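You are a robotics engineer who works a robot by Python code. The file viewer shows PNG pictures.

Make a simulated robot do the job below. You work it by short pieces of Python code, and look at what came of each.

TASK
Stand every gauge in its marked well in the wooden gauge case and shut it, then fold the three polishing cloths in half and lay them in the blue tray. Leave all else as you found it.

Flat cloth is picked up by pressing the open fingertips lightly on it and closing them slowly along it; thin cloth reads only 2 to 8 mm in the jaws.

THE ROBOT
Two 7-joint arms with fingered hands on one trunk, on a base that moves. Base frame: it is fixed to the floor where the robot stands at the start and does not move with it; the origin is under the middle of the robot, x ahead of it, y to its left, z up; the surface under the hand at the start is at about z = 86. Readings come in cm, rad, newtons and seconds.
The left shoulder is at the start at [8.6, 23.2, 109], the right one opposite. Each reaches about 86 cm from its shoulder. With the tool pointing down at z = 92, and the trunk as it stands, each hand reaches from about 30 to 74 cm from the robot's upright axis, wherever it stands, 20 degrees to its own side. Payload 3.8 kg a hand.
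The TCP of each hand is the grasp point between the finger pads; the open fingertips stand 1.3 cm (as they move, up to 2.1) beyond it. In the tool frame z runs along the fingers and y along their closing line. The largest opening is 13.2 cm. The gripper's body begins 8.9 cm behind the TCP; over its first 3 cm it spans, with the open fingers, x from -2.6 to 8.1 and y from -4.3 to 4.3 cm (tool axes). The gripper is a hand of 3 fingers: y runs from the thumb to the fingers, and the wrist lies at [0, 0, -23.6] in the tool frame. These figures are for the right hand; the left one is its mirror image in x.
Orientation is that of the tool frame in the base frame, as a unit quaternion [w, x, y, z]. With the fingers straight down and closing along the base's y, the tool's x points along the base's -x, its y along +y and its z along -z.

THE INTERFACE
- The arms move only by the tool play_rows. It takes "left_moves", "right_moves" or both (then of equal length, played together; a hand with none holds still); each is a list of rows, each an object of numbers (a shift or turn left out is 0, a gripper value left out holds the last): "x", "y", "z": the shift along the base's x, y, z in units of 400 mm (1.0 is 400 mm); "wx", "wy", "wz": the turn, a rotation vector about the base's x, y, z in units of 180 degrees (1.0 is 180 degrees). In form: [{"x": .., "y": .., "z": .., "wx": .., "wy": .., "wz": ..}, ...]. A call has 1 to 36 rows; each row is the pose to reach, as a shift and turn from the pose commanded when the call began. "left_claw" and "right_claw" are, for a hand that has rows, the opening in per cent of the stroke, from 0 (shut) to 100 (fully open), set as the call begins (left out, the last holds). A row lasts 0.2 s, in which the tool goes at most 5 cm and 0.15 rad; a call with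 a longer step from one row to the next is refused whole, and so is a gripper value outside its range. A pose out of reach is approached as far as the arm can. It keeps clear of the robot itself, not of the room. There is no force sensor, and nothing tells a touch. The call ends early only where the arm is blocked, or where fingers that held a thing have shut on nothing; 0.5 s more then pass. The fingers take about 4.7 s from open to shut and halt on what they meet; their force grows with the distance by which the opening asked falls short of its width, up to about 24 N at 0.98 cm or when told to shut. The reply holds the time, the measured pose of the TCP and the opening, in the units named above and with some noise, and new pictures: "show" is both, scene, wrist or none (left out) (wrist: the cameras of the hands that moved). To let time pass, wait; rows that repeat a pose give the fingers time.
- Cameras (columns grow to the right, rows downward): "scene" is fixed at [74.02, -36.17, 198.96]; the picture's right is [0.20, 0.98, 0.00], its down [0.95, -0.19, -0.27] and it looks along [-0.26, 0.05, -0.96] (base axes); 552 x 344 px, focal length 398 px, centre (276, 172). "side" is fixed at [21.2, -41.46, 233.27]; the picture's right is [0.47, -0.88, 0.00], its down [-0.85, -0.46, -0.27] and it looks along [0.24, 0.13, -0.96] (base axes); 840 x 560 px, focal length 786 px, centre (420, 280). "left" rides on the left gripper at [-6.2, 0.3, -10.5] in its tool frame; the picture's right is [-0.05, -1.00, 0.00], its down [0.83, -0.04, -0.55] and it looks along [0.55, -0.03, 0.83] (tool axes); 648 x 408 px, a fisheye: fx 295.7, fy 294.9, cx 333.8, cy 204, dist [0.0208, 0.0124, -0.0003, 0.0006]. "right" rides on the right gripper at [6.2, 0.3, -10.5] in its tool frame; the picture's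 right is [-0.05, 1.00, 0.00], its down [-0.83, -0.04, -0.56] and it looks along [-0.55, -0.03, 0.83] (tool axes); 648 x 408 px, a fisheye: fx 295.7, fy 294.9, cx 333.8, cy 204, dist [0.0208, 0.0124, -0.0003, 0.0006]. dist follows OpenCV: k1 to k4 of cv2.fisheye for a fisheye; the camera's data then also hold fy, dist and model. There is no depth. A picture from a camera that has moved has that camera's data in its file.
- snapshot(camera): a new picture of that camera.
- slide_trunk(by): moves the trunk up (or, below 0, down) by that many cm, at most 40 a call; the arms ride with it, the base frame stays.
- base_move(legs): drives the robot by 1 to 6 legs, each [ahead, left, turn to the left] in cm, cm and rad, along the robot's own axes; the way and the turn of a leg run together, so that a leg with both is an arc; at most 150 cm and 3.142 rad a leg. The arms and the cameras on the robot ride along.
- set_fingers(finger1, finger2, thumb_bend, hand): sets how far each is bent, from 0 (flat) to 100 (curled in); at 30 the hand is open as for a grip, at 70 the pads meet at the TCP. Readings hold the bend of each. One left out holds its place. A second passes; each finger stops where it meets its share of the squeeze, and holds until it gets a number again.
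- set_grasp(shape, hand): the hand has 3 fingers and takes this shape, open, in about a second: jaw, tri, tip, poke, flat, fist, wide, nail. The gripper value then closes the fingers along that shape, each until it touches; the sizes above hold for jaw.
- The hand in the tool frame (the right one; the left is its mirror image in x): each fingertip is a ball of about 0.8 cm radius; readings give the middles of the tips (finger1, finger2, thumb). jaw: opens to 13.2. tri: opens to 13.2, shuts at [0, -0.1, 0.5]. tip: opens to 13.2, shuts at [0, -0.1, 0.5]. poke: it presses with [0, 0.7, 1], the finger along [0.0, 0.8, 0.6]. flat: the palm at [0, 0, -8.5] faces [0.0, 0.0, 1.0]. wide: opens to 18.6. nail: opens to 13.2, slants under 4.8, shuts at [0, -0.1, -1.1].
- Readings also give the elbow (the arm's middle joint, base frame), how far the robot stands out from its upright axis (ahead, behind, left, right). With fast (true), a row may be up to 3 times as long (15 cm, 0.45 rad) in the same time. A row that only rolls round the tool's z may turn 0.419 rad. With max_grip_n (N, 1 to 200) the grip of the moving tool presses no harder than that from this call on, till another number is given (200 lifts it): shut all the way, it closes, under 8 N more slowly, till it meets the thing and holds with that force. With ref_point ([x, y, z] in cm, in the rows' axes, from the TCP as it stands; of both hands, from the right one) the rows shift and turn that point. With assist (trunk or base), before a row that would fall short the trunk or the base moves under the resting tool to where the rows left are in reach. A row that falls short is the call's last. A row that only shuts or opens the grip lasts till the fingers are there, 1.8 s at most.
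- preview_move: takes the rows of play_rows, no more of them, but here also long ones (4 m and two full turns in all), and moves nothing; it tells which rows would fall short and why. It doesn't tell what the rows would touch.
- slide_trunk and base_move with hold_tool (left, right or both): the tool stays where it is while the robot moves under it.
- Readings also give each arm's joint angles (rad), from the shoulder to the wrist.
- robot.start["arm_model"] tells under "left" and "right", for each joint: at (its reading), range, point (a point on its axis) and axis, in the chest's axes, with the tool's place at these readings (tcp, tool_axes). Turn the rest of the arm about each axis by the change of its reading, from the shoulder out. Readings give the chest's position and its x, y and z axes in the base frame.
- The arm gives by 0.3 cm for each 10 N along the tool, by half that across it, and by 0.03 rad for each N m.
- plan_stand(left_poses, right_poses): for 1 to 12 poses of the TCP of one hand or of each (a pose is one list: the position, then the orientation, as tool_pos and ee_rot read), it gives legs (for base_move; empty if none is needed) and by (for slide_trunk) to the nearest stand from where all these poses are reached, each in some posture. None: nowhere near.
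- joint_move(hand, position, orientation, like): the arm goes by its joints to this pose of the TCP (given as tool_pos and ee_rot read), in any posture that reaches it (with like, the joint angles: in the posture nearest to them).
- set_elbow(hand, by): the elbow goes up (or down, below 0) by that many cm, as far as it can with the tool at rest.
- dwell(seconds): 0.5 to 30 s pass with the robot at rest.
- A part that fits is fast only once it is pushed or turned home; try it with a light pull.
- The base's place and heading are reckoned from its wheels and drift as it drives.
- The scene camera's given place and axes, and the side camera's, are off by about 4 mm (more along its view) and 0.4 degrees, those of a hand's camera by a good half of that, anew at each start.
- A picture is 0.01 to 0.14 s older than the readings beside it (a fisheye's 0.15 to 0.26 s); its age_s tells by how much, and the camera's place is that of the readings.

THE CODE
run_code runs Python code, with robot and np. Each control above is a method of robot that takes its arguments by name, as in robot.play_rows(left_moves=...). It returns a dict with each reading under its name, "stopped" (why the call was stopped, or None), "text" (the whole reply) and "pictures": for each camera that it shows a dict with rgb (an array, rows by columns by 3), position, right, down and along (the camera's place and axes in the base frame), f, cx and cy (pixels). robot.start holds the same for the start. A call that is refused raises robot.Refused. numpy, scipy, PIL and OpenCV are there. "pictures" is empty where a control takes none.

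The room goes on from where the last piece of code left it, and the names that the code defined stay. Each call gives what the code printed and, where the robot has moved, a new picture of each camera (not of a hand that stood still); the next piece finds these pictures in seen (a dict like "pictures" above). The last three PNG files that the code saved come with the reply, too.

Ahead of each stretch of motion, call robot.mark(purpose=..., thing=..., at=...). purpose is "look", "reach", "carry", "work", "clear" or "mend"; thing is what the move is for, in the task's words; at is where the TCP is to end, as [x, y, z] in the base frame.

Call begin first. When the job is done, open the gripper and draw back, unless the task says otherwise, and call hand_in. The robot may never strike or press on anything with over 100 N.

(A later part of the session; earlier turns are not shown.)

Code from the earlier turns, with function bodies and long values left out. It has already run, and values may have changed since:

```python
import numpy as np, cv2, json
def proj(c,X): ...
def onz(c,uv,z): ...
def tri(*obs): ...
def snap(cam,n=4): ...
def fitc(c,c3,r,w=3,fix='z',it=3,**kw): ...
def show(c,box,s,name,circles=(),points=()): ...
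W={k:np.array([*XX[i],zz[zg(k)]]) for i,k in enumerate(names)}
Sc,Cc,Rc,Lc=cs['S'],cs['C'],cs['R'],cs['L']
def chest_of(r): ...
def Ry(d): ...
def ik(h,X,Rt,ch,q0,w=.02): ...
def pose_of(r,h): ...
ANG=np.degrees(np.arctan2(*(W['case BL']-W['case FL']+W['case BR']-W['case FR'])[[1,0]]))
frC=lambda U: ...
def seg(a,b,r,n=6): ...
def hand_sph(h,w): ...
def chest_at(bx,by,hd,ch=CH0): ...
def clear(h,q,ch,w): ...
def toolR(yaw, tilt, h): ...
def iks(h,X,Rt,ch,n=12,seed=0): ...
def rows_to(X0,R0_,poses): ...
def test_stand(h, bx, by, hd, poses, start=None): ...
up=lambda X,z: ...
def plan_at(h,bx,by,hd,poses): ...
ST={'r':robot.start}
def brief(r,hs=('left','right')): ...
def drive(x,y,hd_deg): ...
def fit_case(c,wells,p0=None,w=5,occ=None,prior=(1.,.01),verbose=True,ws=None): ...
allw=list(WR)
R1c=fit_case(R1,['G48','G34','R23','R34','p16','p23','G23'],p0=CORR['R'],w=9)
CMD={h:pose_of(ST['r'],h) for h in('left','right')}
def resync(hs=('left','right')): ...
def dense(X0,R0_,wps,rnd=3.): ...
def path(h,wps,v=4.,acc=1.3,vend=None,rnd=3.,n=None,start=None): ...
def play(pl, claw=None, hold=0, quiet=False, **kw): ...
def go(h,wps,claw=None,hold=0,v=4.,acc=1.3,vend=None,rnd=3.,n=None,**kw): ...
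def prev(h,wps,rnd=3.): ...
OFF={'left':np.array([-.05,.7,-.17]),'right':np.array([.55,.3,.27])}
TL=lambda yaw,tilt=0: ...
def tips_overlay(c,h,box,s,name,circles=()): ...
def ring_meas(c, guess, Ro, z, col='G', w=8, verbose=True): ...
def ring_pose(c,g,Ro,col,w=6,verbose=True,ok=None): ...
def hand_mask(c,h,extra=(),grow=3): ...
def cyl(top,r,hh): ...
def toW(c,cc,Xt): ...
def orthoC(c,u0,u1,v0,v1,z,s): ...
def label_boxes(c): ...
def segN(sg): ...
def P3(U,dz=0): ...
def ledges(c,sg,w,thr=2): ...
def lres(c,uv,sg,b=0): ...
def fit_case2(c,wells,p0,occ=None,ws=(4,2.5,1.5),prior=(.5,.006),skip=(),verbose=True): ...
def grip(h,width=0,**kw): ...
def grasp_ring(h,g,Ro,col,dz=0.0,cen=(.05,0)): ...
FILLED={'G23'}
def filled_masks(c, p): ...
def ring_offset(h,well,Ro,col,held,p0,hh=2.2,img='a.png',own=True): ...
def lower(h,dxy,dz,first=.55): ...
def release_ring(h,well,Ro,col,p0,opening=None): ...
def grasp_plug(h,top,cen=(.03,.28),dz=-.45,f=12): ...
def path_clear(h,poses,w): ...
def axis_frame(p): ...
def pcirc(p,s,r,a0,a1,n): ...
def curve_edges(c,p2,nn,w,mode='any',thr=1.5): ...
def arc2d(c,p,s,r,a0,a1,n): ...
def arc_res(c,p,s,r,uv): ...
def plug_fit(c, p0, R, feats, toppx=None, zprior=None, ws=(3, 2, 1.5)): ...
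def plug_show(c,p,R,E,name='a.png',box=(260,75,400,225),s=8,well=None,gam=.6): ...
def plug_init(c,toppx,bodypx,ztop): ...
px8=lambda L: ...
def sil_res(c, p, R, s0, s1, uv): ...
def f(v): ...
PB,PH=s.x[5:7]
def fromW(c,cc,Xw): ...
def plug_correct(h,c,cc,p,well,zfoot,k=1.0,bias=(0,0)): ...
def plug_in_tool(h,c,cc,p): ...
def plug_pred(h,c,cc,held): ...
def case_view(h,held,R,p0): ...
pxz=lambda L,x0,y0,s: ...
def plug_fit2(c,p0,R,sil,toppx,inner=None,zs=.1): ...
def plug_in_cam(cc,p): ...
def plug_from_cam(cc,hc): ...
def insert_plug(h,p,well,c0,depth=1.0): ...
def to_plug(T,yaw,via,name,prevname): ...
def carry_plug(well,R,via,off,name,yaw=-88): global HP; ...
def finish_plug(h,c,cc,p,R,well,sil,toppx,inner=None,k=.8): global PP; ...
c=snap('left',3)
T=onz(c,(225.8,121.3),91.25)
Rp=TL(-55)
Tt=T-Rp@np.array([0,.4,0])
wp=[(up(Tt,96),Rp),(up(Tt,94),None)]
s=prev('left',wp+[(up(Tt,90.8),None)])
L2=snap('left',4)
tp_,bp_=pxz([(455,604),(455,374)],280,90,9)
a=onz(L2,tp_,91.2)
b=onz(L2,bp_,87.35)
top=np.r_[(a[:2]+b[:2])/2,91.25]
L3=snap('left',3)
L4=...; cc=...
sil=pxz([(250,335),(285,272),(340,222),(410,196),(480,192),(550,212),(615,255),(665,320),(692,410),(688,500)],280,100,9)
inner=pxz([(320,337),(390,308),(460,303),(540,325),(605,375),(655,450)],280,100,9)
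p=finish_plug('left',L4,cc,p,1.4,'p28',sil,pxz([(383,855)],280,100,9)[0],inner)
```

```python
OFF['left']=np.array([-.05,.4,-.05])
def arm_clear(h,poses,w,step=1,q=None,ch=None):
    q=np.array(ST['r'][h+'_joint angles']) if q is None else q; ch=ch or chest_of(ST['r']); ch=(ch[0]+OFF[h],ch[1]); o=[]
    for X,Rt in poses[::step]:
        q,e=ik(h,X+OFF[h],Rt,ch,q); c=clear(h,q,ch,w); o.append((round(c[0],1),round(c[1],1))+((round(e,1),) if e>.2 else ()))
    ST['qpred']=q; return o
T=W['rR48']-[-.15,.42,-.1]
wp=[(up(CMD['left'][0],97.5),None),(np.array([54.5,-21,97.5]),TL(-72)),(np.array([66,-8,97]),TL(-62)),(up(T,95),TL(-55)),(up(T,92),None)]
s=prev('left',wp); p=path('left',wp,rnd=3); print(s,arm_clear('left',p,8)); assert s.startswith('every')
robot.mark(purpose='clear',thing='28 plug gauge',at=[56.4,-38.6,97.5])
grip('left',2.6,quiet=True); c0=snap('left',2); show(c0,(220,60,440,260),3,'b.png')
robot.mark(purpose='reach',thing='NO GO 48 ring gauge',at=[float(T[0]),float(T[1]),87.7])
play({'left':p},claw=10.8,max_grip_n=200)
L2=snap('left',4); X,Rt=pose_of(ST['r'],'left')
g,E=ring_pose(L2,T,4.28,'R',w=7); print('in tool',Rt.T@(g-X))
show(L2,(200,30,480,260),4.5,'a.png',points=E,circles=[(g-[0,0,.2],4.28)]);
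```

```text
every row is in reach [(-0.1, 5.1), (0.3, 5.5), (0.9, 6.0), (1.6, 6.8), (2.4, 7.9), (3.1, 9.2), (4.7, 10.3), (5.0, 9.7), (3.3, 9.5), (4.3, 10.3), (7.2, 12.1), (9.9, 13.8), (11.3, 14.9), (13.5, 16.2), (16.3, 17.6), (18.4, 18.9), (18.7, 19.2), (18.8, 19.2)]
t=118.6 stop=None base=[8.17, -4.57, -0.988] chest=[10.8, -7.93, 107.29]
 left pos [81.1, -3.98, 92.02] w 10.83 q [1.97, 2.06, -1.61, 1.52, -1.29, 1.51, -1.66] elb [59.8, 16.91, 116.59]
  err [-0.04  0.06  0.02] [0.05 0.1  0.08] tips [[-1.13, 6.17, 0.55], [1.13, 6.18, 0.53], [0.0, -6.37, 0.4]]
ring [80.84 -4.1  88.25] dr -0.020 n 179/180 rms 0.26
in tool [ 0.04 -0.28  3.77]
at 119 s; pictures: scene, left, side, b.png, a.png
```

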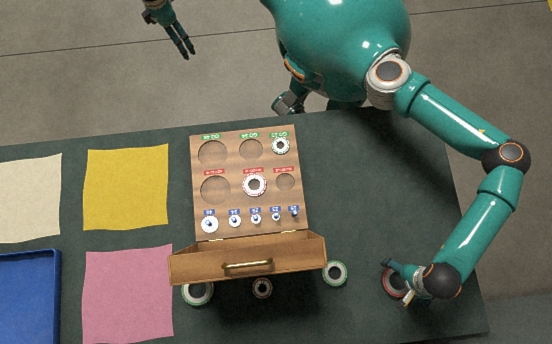

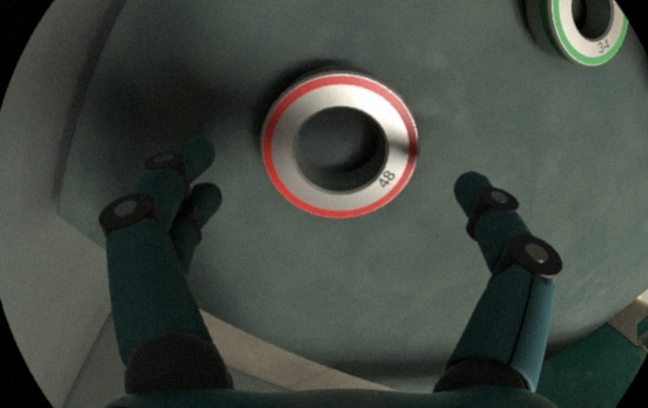

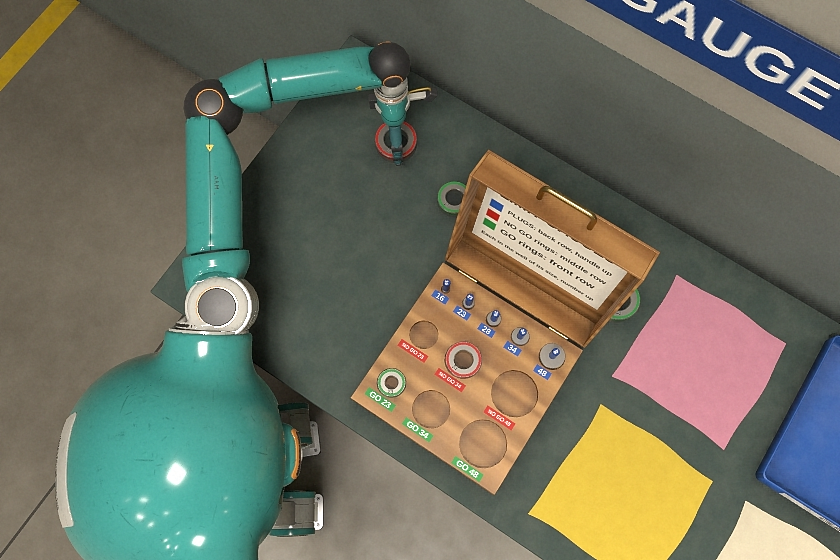

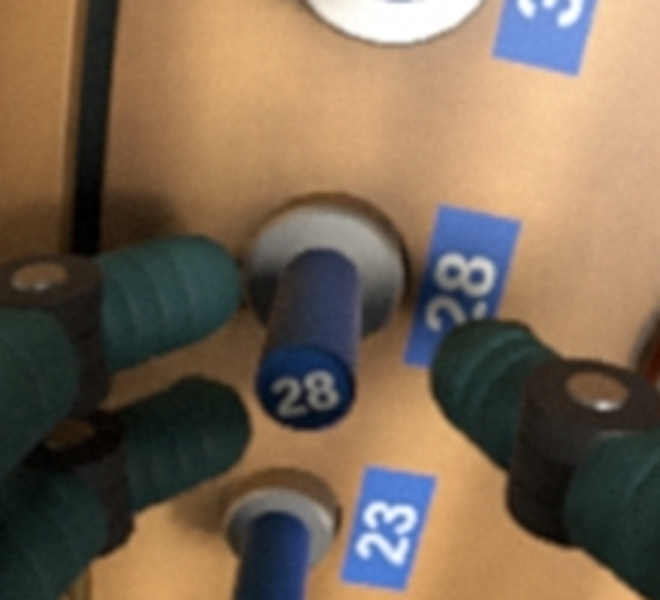

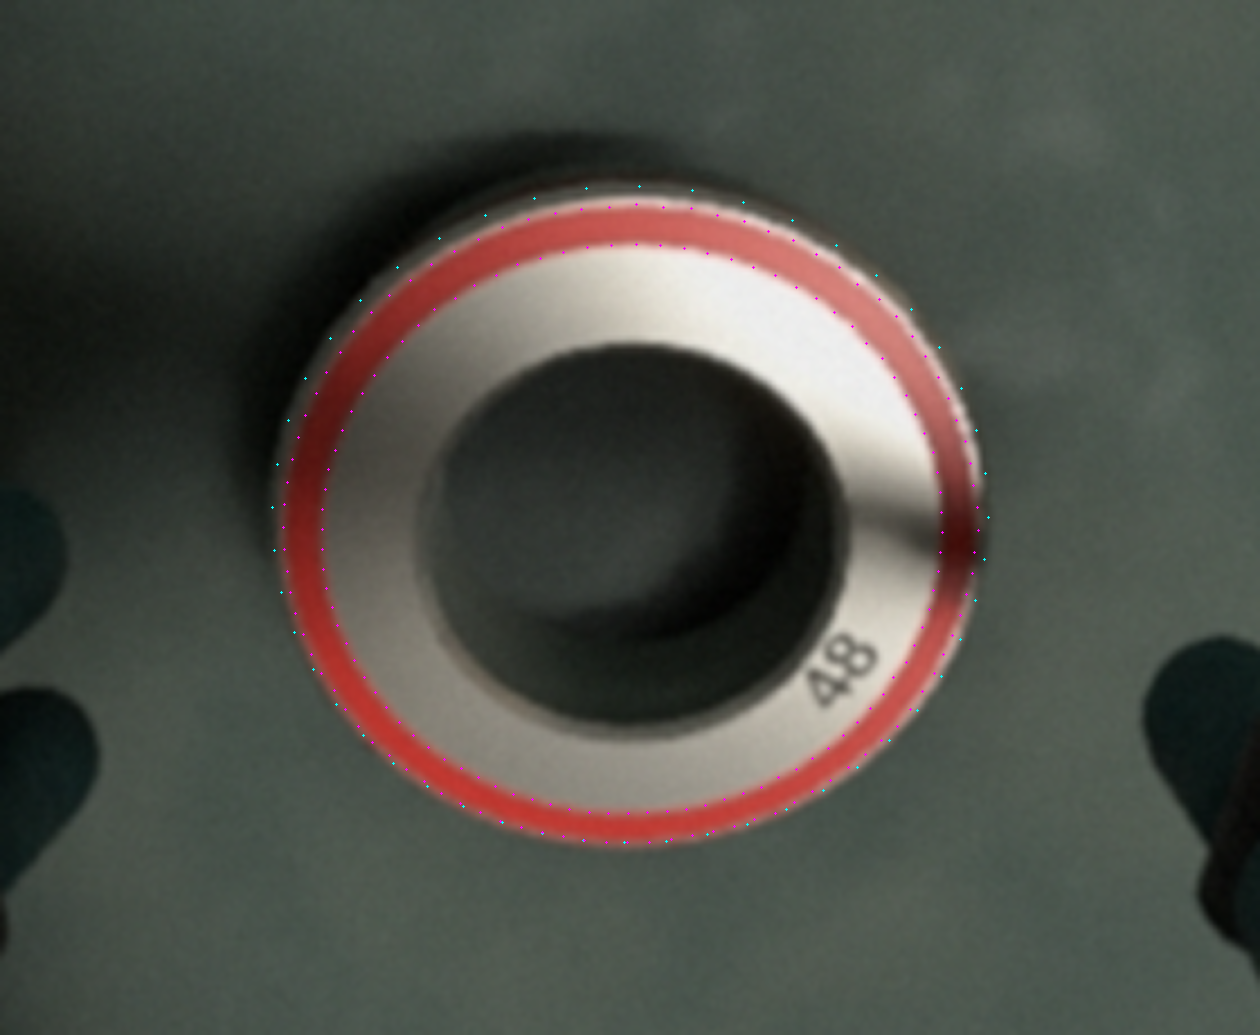

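```python
g48,E=ring_pose(R1c,W['rG48']+[0,0,.5],4.28,'G',w=4,ok=lambda uv:uv[:,0]<416); print(g48,W['rG48'])
f=fitc(Cc,W['rG48'],2.45,w=2,mode='up'); print(tri((R1c,proj(R1c,g48)[0]),(Cc,proj(Cc,f['c'])[0])))
g34,E2=ring_pose(L2,W['rG34']-[-.15,.42,-.1],3.42,'G',w=6); print(g34)
b=dict(R1c); b['rgb']=np.clip(255*(R1c['rgb']/255.)**.6,0,255).astype(np.uint8)
show(b,(365,280,435,345),14,'a.png',circles=[(g48-[0,0,.2],4.28),(up(g48,85.5),4.28,(255,255,0))]);
b=dict(L2); b['rgb']=np.clip(255*(L2['rgb']/255.)**.5,0,255).astype(np.uint8)
show(b,(240,50,440,230),6,'b.png',circles=[(up(g,85.65),4.28),(up(g,85.65),2.4,(255,255,0))]);
```

```text
ring [ 73.21 -56.98  87.37] dr -0.116 n 112/113 rms 0.29
[ 73.21 -56.98  87.37] [ 72.17 -57.19  87.58]
(array([ 72.19, -57.12,  88.01]), [0.013904792903241592, 0.013904792903234528])
ring [ 75.38 -20.74  87.57] dr -0.012 n 92/96 rms 0.17
[ 75.38 -20.74  87.57]
at 119 s; pictures: a.png, b.png
```

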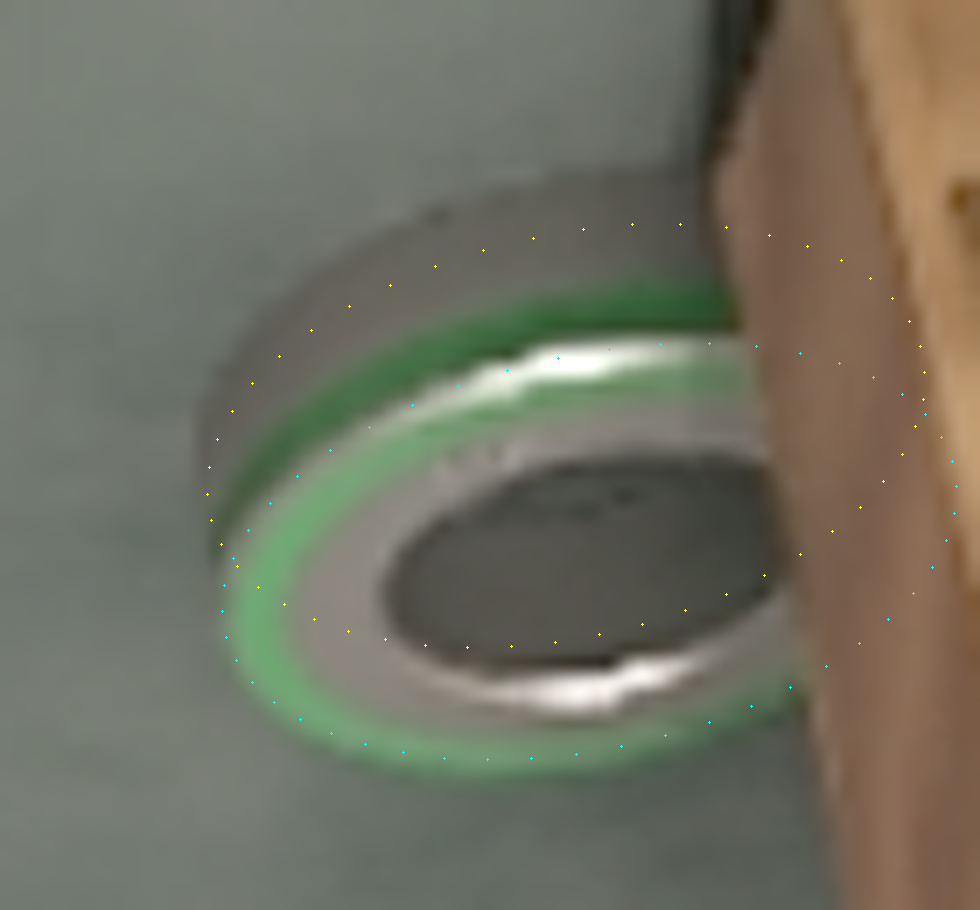

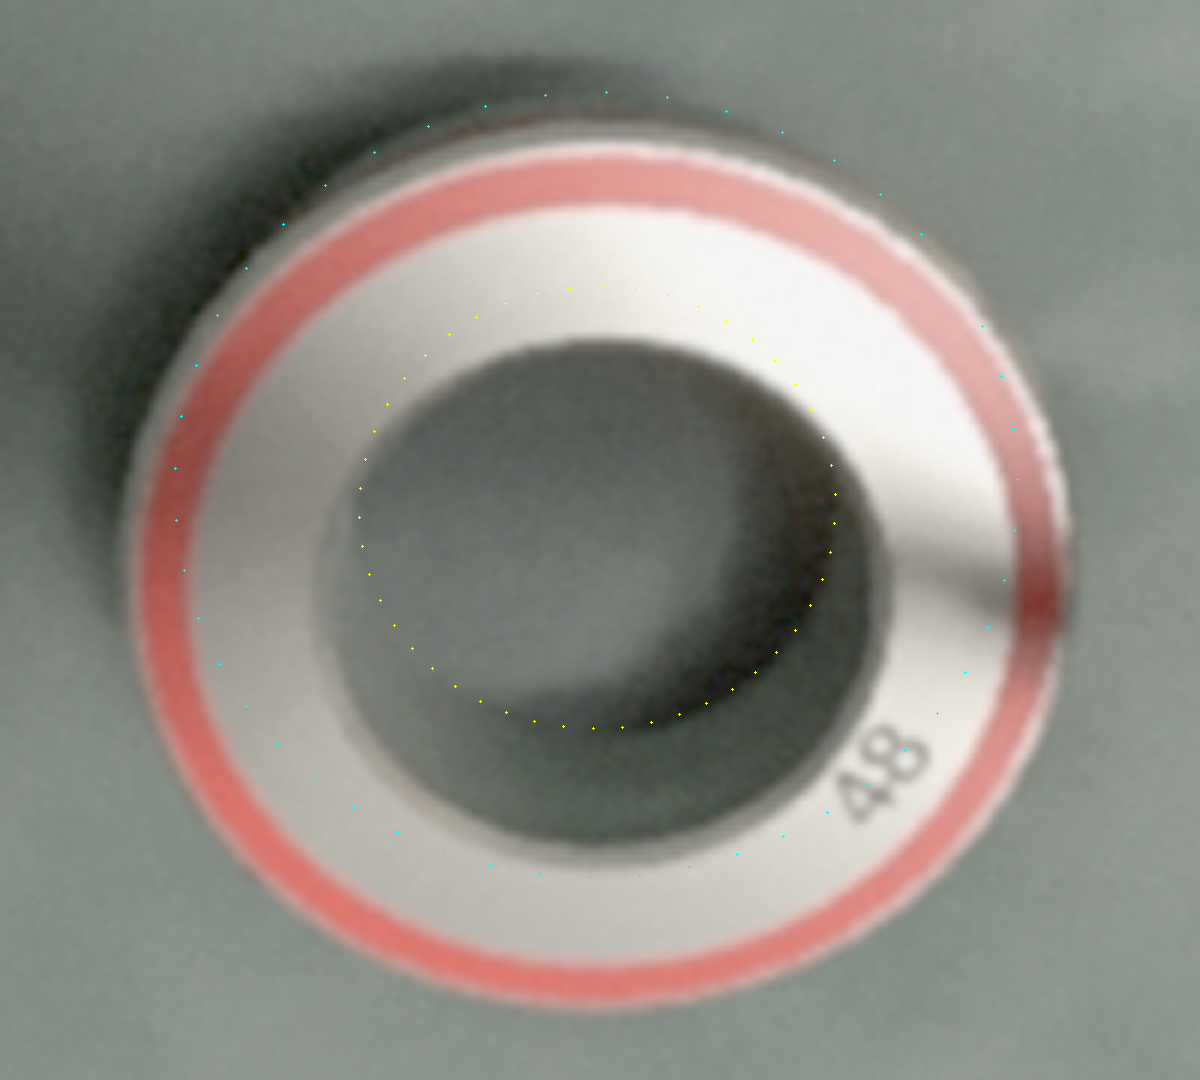

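```python
HELD,c=grasp_ring('left',g,4.28,'R',dz=-.2)
Tw=W['R48']-np.array([.05,.42,0]); Rp=TL(-55)
wp=[(up(CMD['left'][0],95),None),(np.array([60,-12,95.5]),TL(-55)),(np.array([48,-24,95.5]),None),(up(Tw,95.5),Rp),(up(Tw,91.6),None)]
s=prev('left',wp); p=path('left',wp,v=3.5,acc=.9,vend=.6,rnd=3); print(s,arm_clear('left',p,8.2,2))
if 7<ST['r']['left_grip_width']<8.7 and s.startswith('every'):
    robot.mark(purpose='carry',thing='NO GO 48 ring gauge',at=[float(Tw[0]),float(Tw[1]),90.1])
    play({'left':p},hold=1)
    PL=np.array([.05,.42,-.05,-.006,.002,-.004])
    d,cc,hT=ring_offset('left','R48',4.28,'R',HELD,PL,hh=2.7,own=False)
```

```text
t=121.2 stop=None base=[8.17, -4.57, -0.988] chest=[10.81, -7.91, 107.29]
 left pos [80.86, -4.06, 88.0] w 7.66 q [1.91, 2.05, -1.67, 1.56, -1.27, 1.38, -1.65] elb [60.0, 16.69, 116.5]
  err [-0.04  0.11 -0.05] [0.05 0.1  0.08] tips [[-1.21, 4.68, 0.47], [1.21, 4.54, 0.46], [-0.04, -4.82, 0.43]]
ring [80.87 -4.15 88.27] dr -0.023 n 178/180 rms 0.38
in tool [-0.08 -0.05 -0.27]
every row is in reach [(18.7, 19.2), (18.5, 19.0), (14.8, 16.3), (10.2, 13.4), (7.2, 11.5), (4.8, 11.3), (6.6, 12.4), (9.9, 13.7), (10.0, 10.9), (9.9, 8.7), (9.8, 7.8), (9.5, 7.7), (9.1, 7.2)]
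t=126.9 stop=None base=[8.17, -4.57, -0.988] chest=[10.84, -7.96, 107.28]
 left pos [46.37, -48.38, 91.58] w 7.63 q [2.2, 0.83, -1.51, 1.39, -1.3, 1.52, -0.53] elb [56.31, -20.09, 116.09]
  err [-0.    0.   -0.02] [-0.1   0.05 -0.18] tips [[-1.21, 4.68, 0.47], [1.21, 4.54, 0.46], [-0.04, -4.82, 0.43]]
ring [ 46.38 -48.45  91.81] dr -0.017 n 173/180 rms 0.31
in tool [-0.06 -0.03 -0.23]
case fit d [ 0.18  0.31 -0.09] deg [-0.36  0.19 -0.12] b [-0.04, 0.01] n 290/294 rms 0.27
ring top - well [ 0.11 -0.23  3.49] TCP above case 3.26
at 127 s; pictures: scene, left, side, a.png
```

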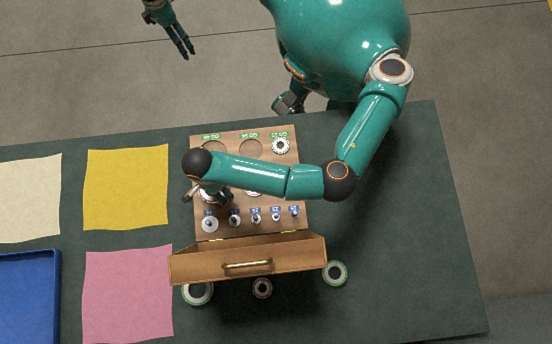

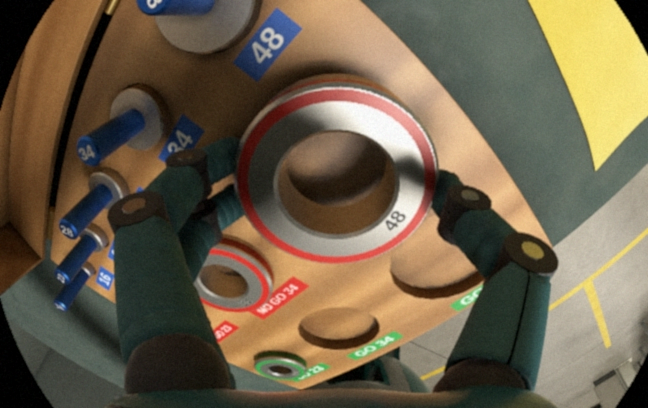

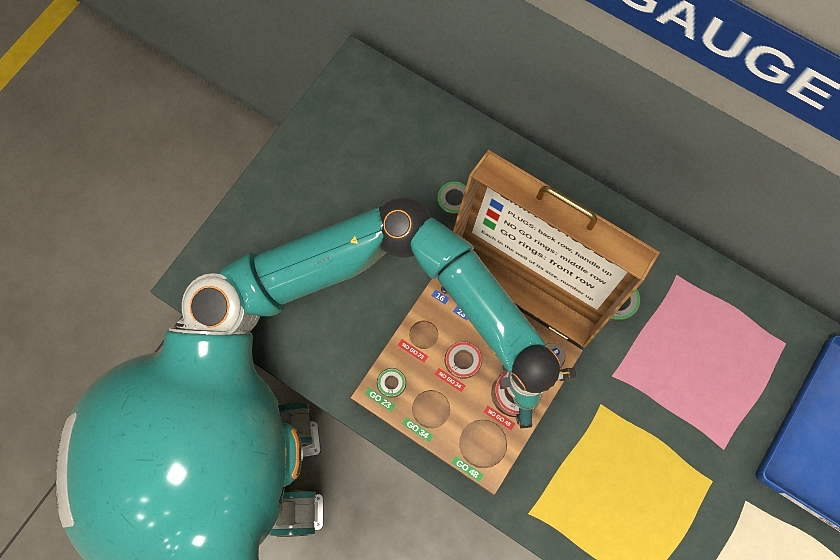

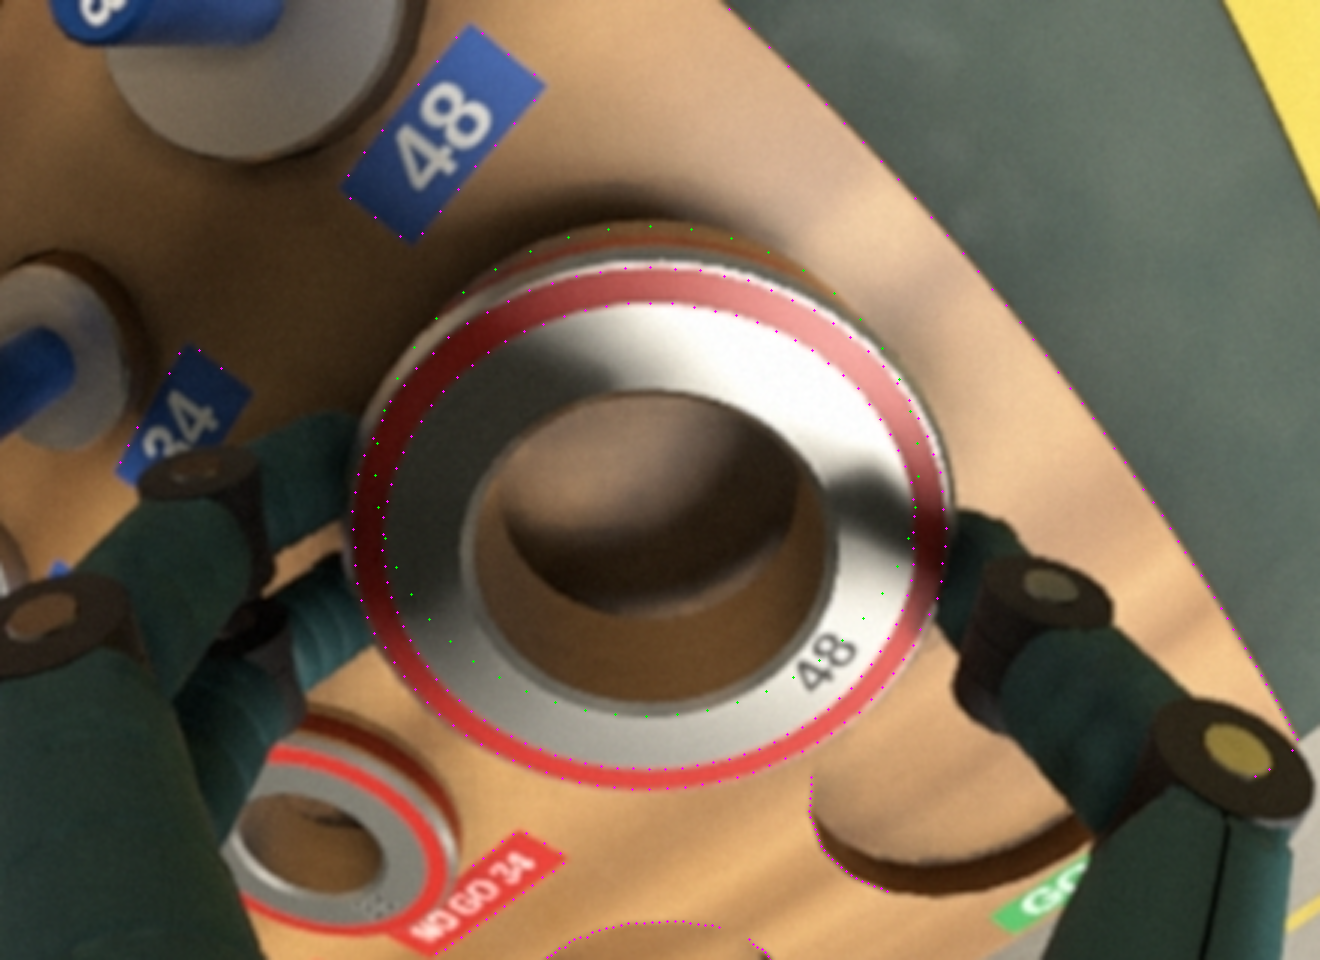

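```python
PL=cc['p']
X0=CMD['left'][0]+[-.15,.28,0]
go('left',[(X0-[0,0,.4],None),(X0-[0,0,1.42],None)],v=.4,acc=.4,rnd=.15)
d,cc,hT=ring_offset('left','R48',4.28,'R',HELD,PL,hh=2.7,own=False)
```

```text
t=128.6 stop=None base=[8.17, -4.57, -0.988] chest=[10.84, -7.98, 107.28]
 left pos [46.18, -48.08, 90.18] w 7.63 q [2.18, 0.84, -1.52, 1.42, -1.32, 1.49, -0.51] elb [56.59, -20.01, 115.5]
  err [-0.04  0.02  0.  ] [-0.1   0.05 -0.18] tips [[-1.21, 4.68, 0.47], [1.21, 4.54, 0.46], [-0.04, -4.82, 0.43]]
ring [ 46.21 -48.17  90.4 ] dr -0.014 n 170/180 rms 0.30
in tool [-0.09 -0.03 -0.22]
case fit d [ 0.19  0.35 -0.11] deg [-0.29  0.27 -0.12] b [-0.038, 0.008] n 257/263 rms 0.27
ring top - well [-0.06  0.1   2.06] TCP above case 1.84
at 129 s; pictures: scene, left, side, a.png
```

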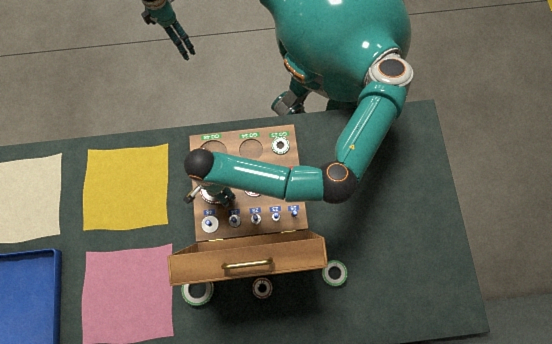

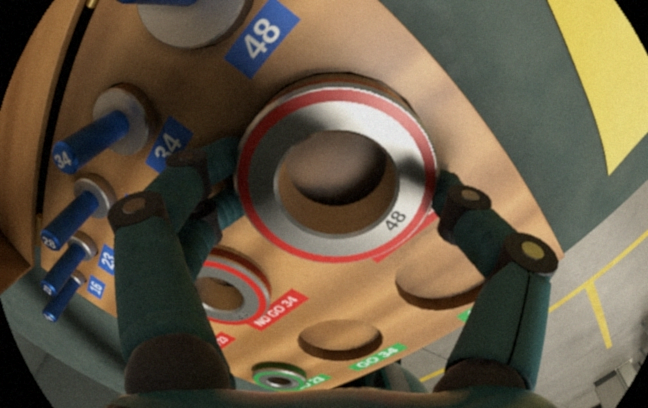

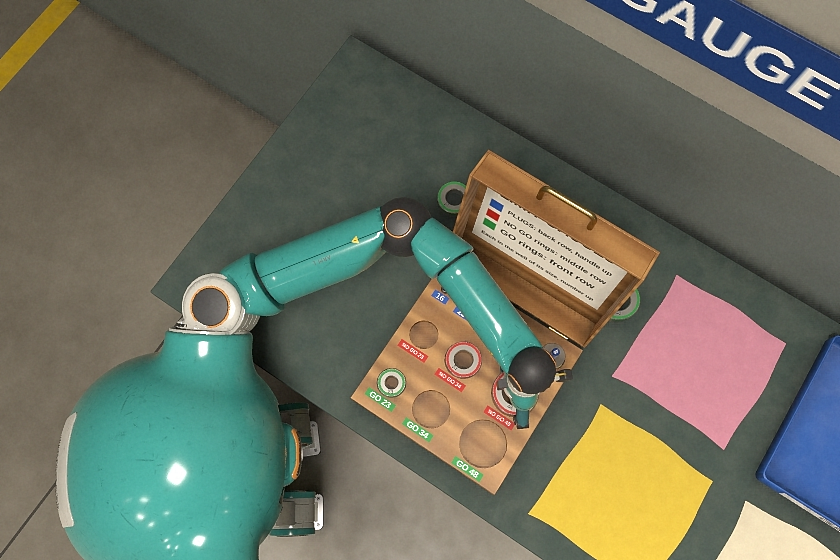

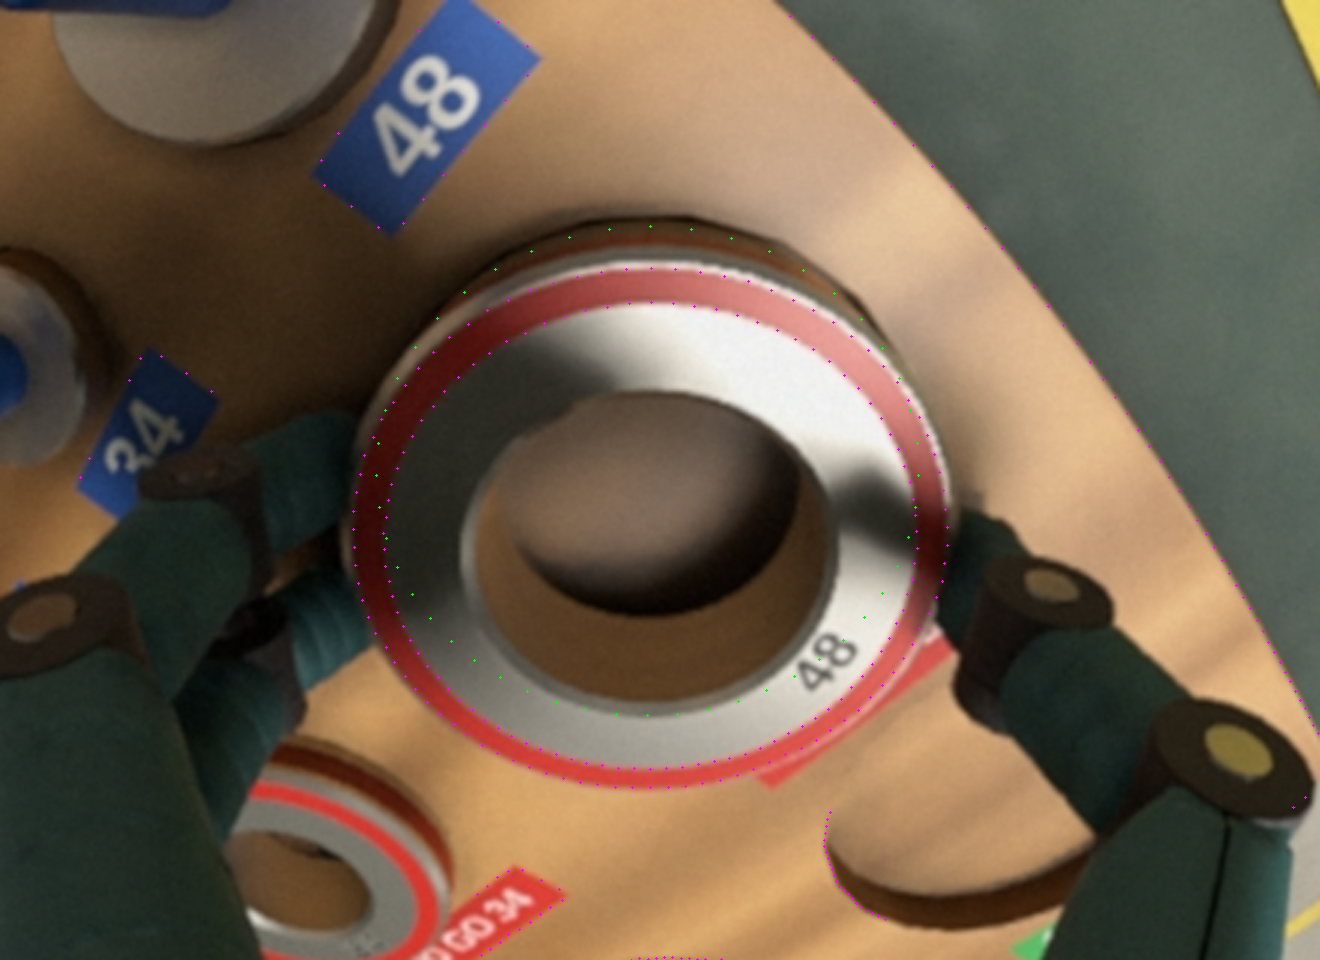

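```python
def release_ring(h,well,Ro,col,p0,opening=None,top=1.05,name=None):
    robot.mark(purpose='clear',thing=name or well+' ring gauge',at=[float(a) for a in CMD[h][0]])
    go(h,[(CMD[h][0],None)],claw=opening or 2*Ro+.6,n=1,hold=1,quiet=True)
    FILLED.add(well); c=snap(h,3)
    M,occ=hand_mask(c,h,filled_masks(c,p0)); cc=fit_case2(c,[k for k in allw if k not in FILLED],p0,occ)
    g2,E=ring_pose(cc,W[well]+[0,0,top],Ro,col,w=5); print('seated?',g2-W[well],ST['r'][h+'_grip_width'])
    return g2-W[well]
PL=cc['p']
release_ring('left','R48',4.28,'R',PL,top=1.5,name='NO GO 48 ring gauge')
OFF['left']=np.array([.05,.45,-.08])
cw=lambda u,v,z,h='left':frC([u,v,z])-OFF[h]
Rg=TL(ANG-90,8); T=np.array([75.38,-20.6,87.65])
wp=[(up(CMD['left'][0],96.5),None),(cw(19,-2,96.5),TL(-65,3)),(cw(33,15,95.5),TL(-88,8)),(cw(44.2,13,94),Rg),(up(T,92)+[0,.6,0],Rg)]
s=prev('left',wp+[(T,None)]); p=path('left',wp,rnd=3,vend=.7); print(s,arm_clear('left',p+[(T,Rg)],9.2)); print(ST['qpred'])
```

```text
case fit d [ 0.2   0.36 -0.12] deg [-0.27  0.35 -0.12] b [-0.034, 0.006] n 260/273 rms 0.25
ring [ 46.31 -47.87  89.51] dr -0.013 n 178/180 rms 0.26
seated? [-0.11  0.1   1.29] 9.01
every row is in reach [(8.6, 7.3), (9.0, 7.8), (9.4, 8.2), (9.1, 8.4), (8.7, 8.6), (8.3, 9.2), (8.0, 10.4), (7.6, 11.7), (6.6, 12.7), (4.9, 12.0), (5.1, 10.8), (4.4, 10.7), (4.6, 11.7), (6.6, 13.7), (7.6, 14.3), (6.9, 13.5), (6.5, 12.8), (5.7, 11.4), (3.8, 9.1), (2.7, 7.3), (2.1, 6.1), (2.0, 5.6), (2.7, 5.2)]
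[ 2.02  1.8  -1.69  1.65 -1.26  1.25 -2.01]
at 130 s; pictures: scene, left, side
```

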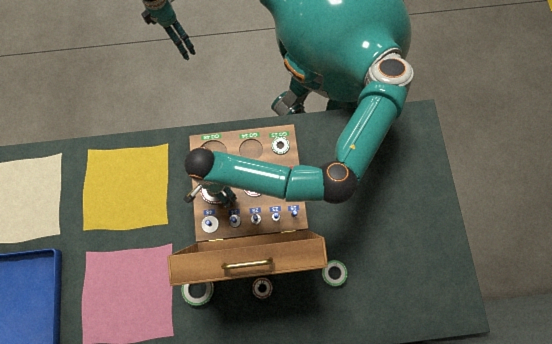

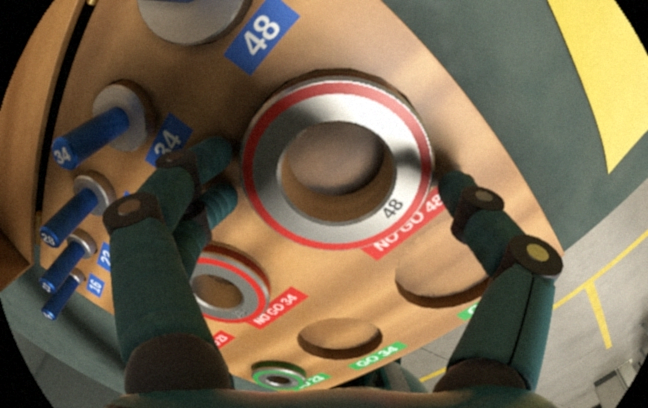

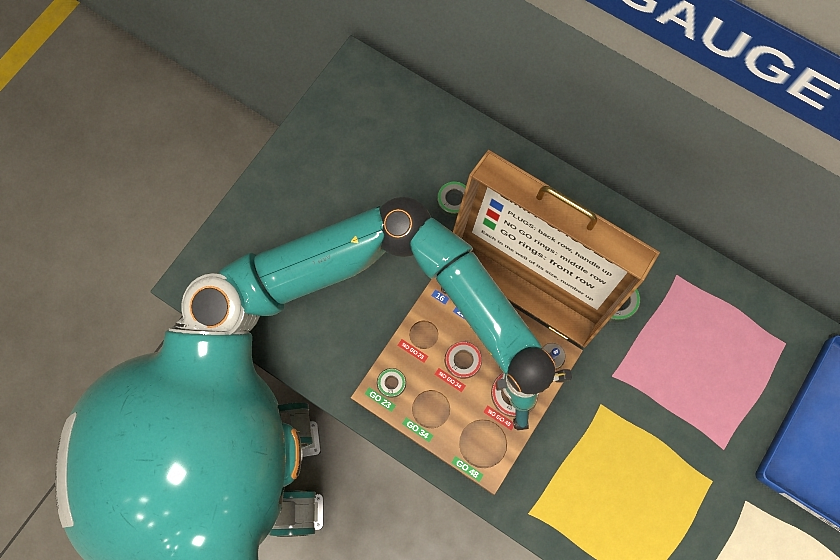

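```python
Rg=TL(ANG-78,8)
wp=[(up(CMD['left'][0],96.5),None),(cw(19,-2,96.5),TL(-63,3)),(cw(33,14.5,95.5),TL(-78,8)),(cw(43.5,12,94),Rg),(up(T,91.5)+[0,.6,0],Rg)]
s=prev('left',wp+[(T,None)]); p=path('left',wp,rnd=3,vend=.7); cl=arm_clear('left',p+[(T,Rg)],9.2); print(s,np.min(cl,0)); assert s.startswith('every') and np.min(cl)>2
robot.mark(purpose='reach',thing='GO 34 ring gauge',at=[float(a) for a in T])
play({'left':p},claw=9.0,hold=1)
L2=snap('left',4); X,Rt=pose_of(ST['r'],'left')
g,E=ring_pose(L2,T,3.42,'G',w=7); print('in tool',Rt.T@(g-X))
show(L2,(200,30,480,260),4.5,'a.png',points=E,circles=[(g-[0,0,.2],3.42)]);
```

```text
every row is in reach [3.1 5. ]
t=134.7 stop=None base=[8.17, -4.57, -0.988] chest=[10.79, -7.91, 107.32]
 left pos [75.28, -19.9, 91.59] w 9.14 q [2.0, 1.84, -1.56, 1.67, -1.28, 1.36, -1.78] elb [62.69, 10.68, 116.39]
  err [-0.1   0.1   0.09] [ 0.04  0.   -0.17] tips [[-1.24, 5.26, 0.6], [1.11, 5.3, 0.56], [-0.03, -5.4, 0.36]]
ring [ 75.57 -20.36  87.92] dr -0.012 n 180/180 rms 0.24
in tool [0.02 0.23 3.71]
at 135 s; pictures: scene, left, side, a.png
```

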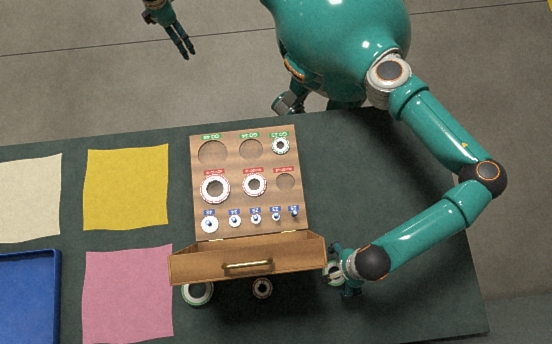

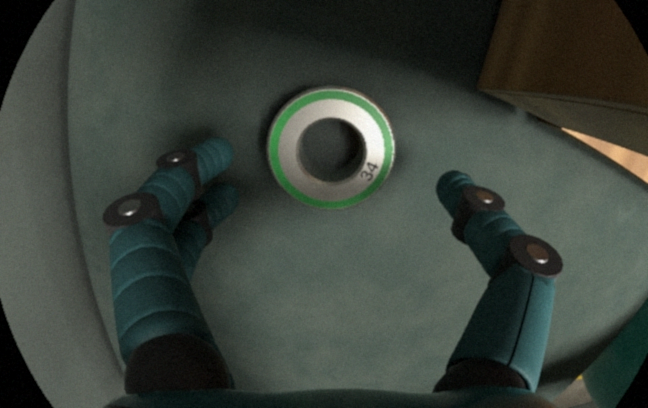

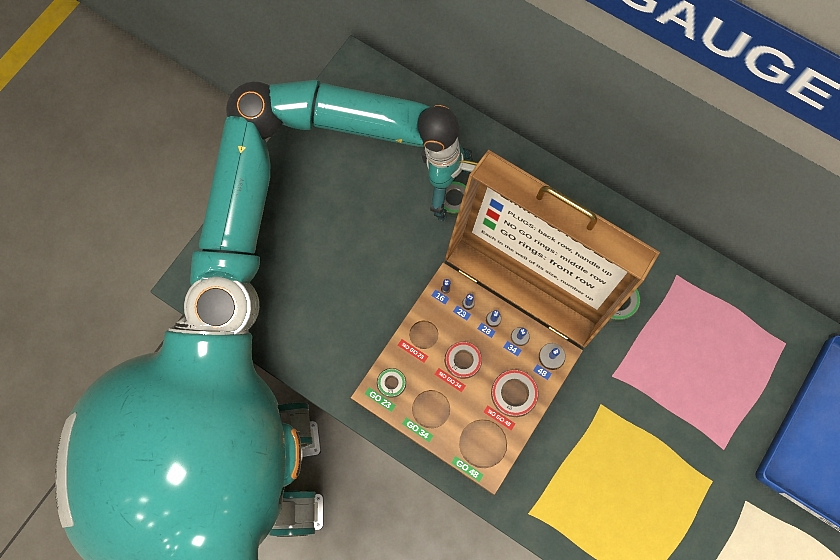

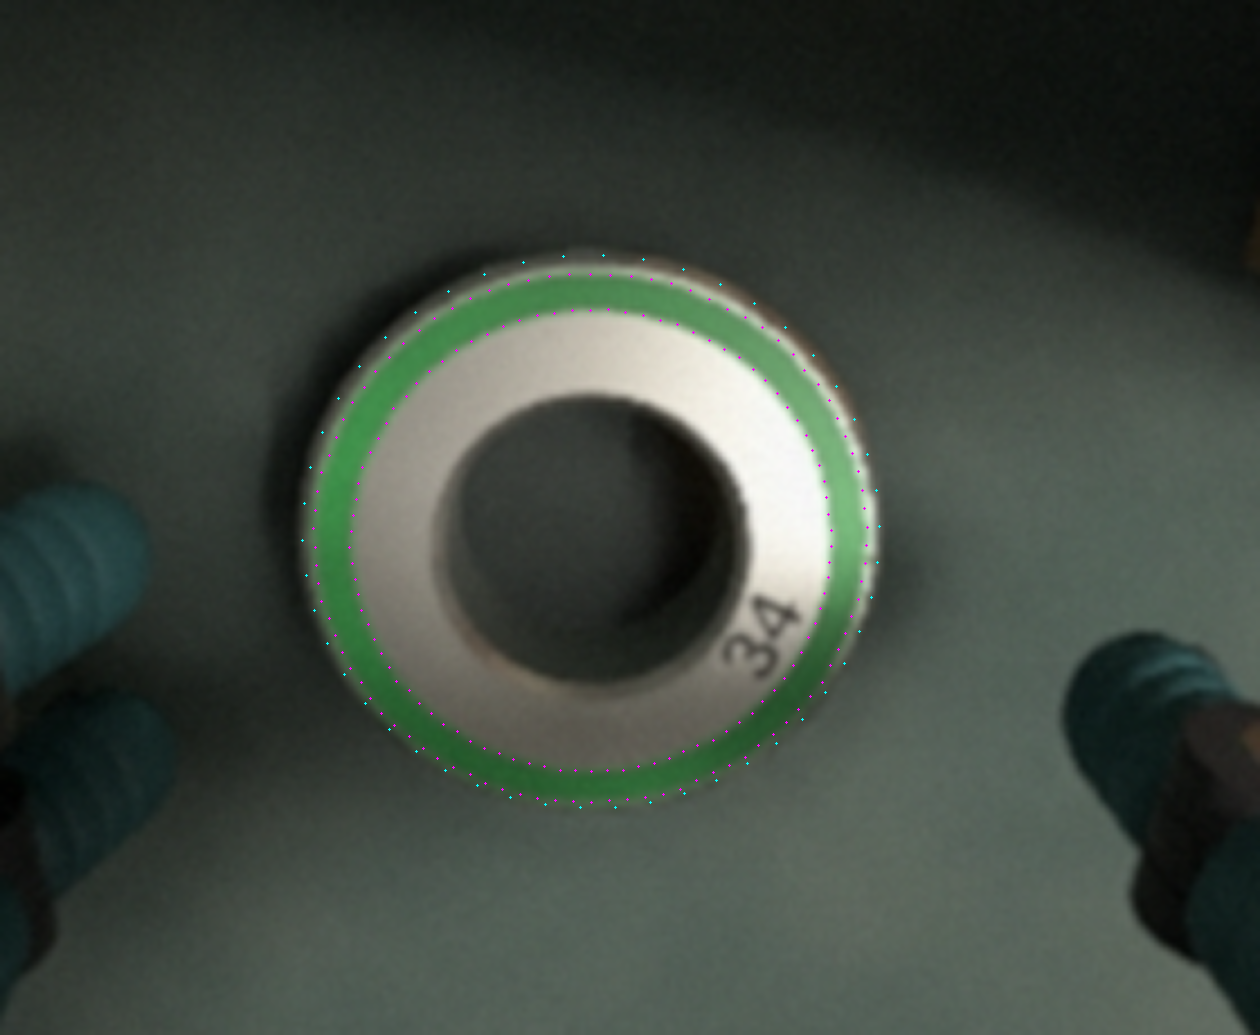

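```python
HELD,c=grasp_ring('left',g,3.42,'G',dz=-.08,cen=(-.08,0))
Tw=W['G34']-np.array([.1,.45,0]); Rp=TL(-90,8)
wp=[(up(CMD['left'][0],91)+[0,1,0],None),(cw(43,13,93),Rg),(cw(32,14,94),Rg),(cw(16,1,94.5),TL(-86,8)),(up(Tw,94.5),Rp),(up(Tw,91.4),None)]
s=prev('left',wp); p=path('left',wp,v=3.5,acc=.9,vend=.6,rnd=3); cl=arm_clear('left',p,6.5,2); print(s,cl)
if 5.5<ST['r']['left_grip_width']<7 and s.startswith('every') and np.min([a[:2] for a in cl])>2:
    robot.mark(purpose='carry',thing='GO 34 ring gauge',at=[float(Tw[0]),float(Tw[1]),90.2])
    play({'left':p},hold=1)
    d,cc,hT=ring_offset('left','G34',3.42,'G',HELD,PL,hh=2.35,own=False)
```

```text
t=138.0 stop=None base=[8.16, -4.57, -0.988] chest=[10.8, -7.91, 107.35]
 left pos [75.55, -20.31, 87.83] w 5.95 q [1.93, 1.82, -1.58, 1.67, -1.3, 1.26, -1.78] elb [63.11, 10.02, 115.7]
  err [-0.06  0.02  0.01] [ 0.05 -0.16 -0.25] tips [[-1.16, 3.81, 0.57], [1.21, 3.72, 0.49], [0.05, -3.96, 0.38]]
ring [ 75.51 -20.37  87.94] dr -0.015 n 173/180 rms 0.30
in tool [-0.07 -0.05 -0.11]
every row is in reach [(3.9, 5.5), (4.0, 7.9), (6.4, 12.6), (6.8, 13.5), (5.7, 12.9), (7.0, 13.4), (9.5, 16.2), (13.5, 15.4), (17.3, 12.5), (19.9, 9.4), (19.8, 8.6)]
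t=142.8 stop=None base=[8.17, -4.57, -0.988] chest=[10.83, -7.92, 107.34]
 left pos [36.42, -36.32, 91.44] w 5.95 q [2.24, 1.04, -1.46, 2.15, -1.42, 1.35, -0.55] elb [59.52, -14.5, 118.41]
  err [-0.03 -0.06  0.04] [ 0.13 -0.23  0.26] tips [[-1.16, 3.81, 0.57], [1.19, 3.82, 0.49], [0.05, -3.96, 0.38]]
ring [ 36.4  -36.36  91.53] dr -0.020 n 162/180 rms 0.34
in tool [-0.05 -0.02 -0.08]
case fit d [ 0.11  0.57 -0.17] deg [ 0.1   0.39 -0.06] b [0.011, 0.005] n 188/189 rms 0.25
ring top - well [-0.11  0.04  3.15] TCP above case 3.06
at 143 s; pictures: scene, left, side, a.png
```

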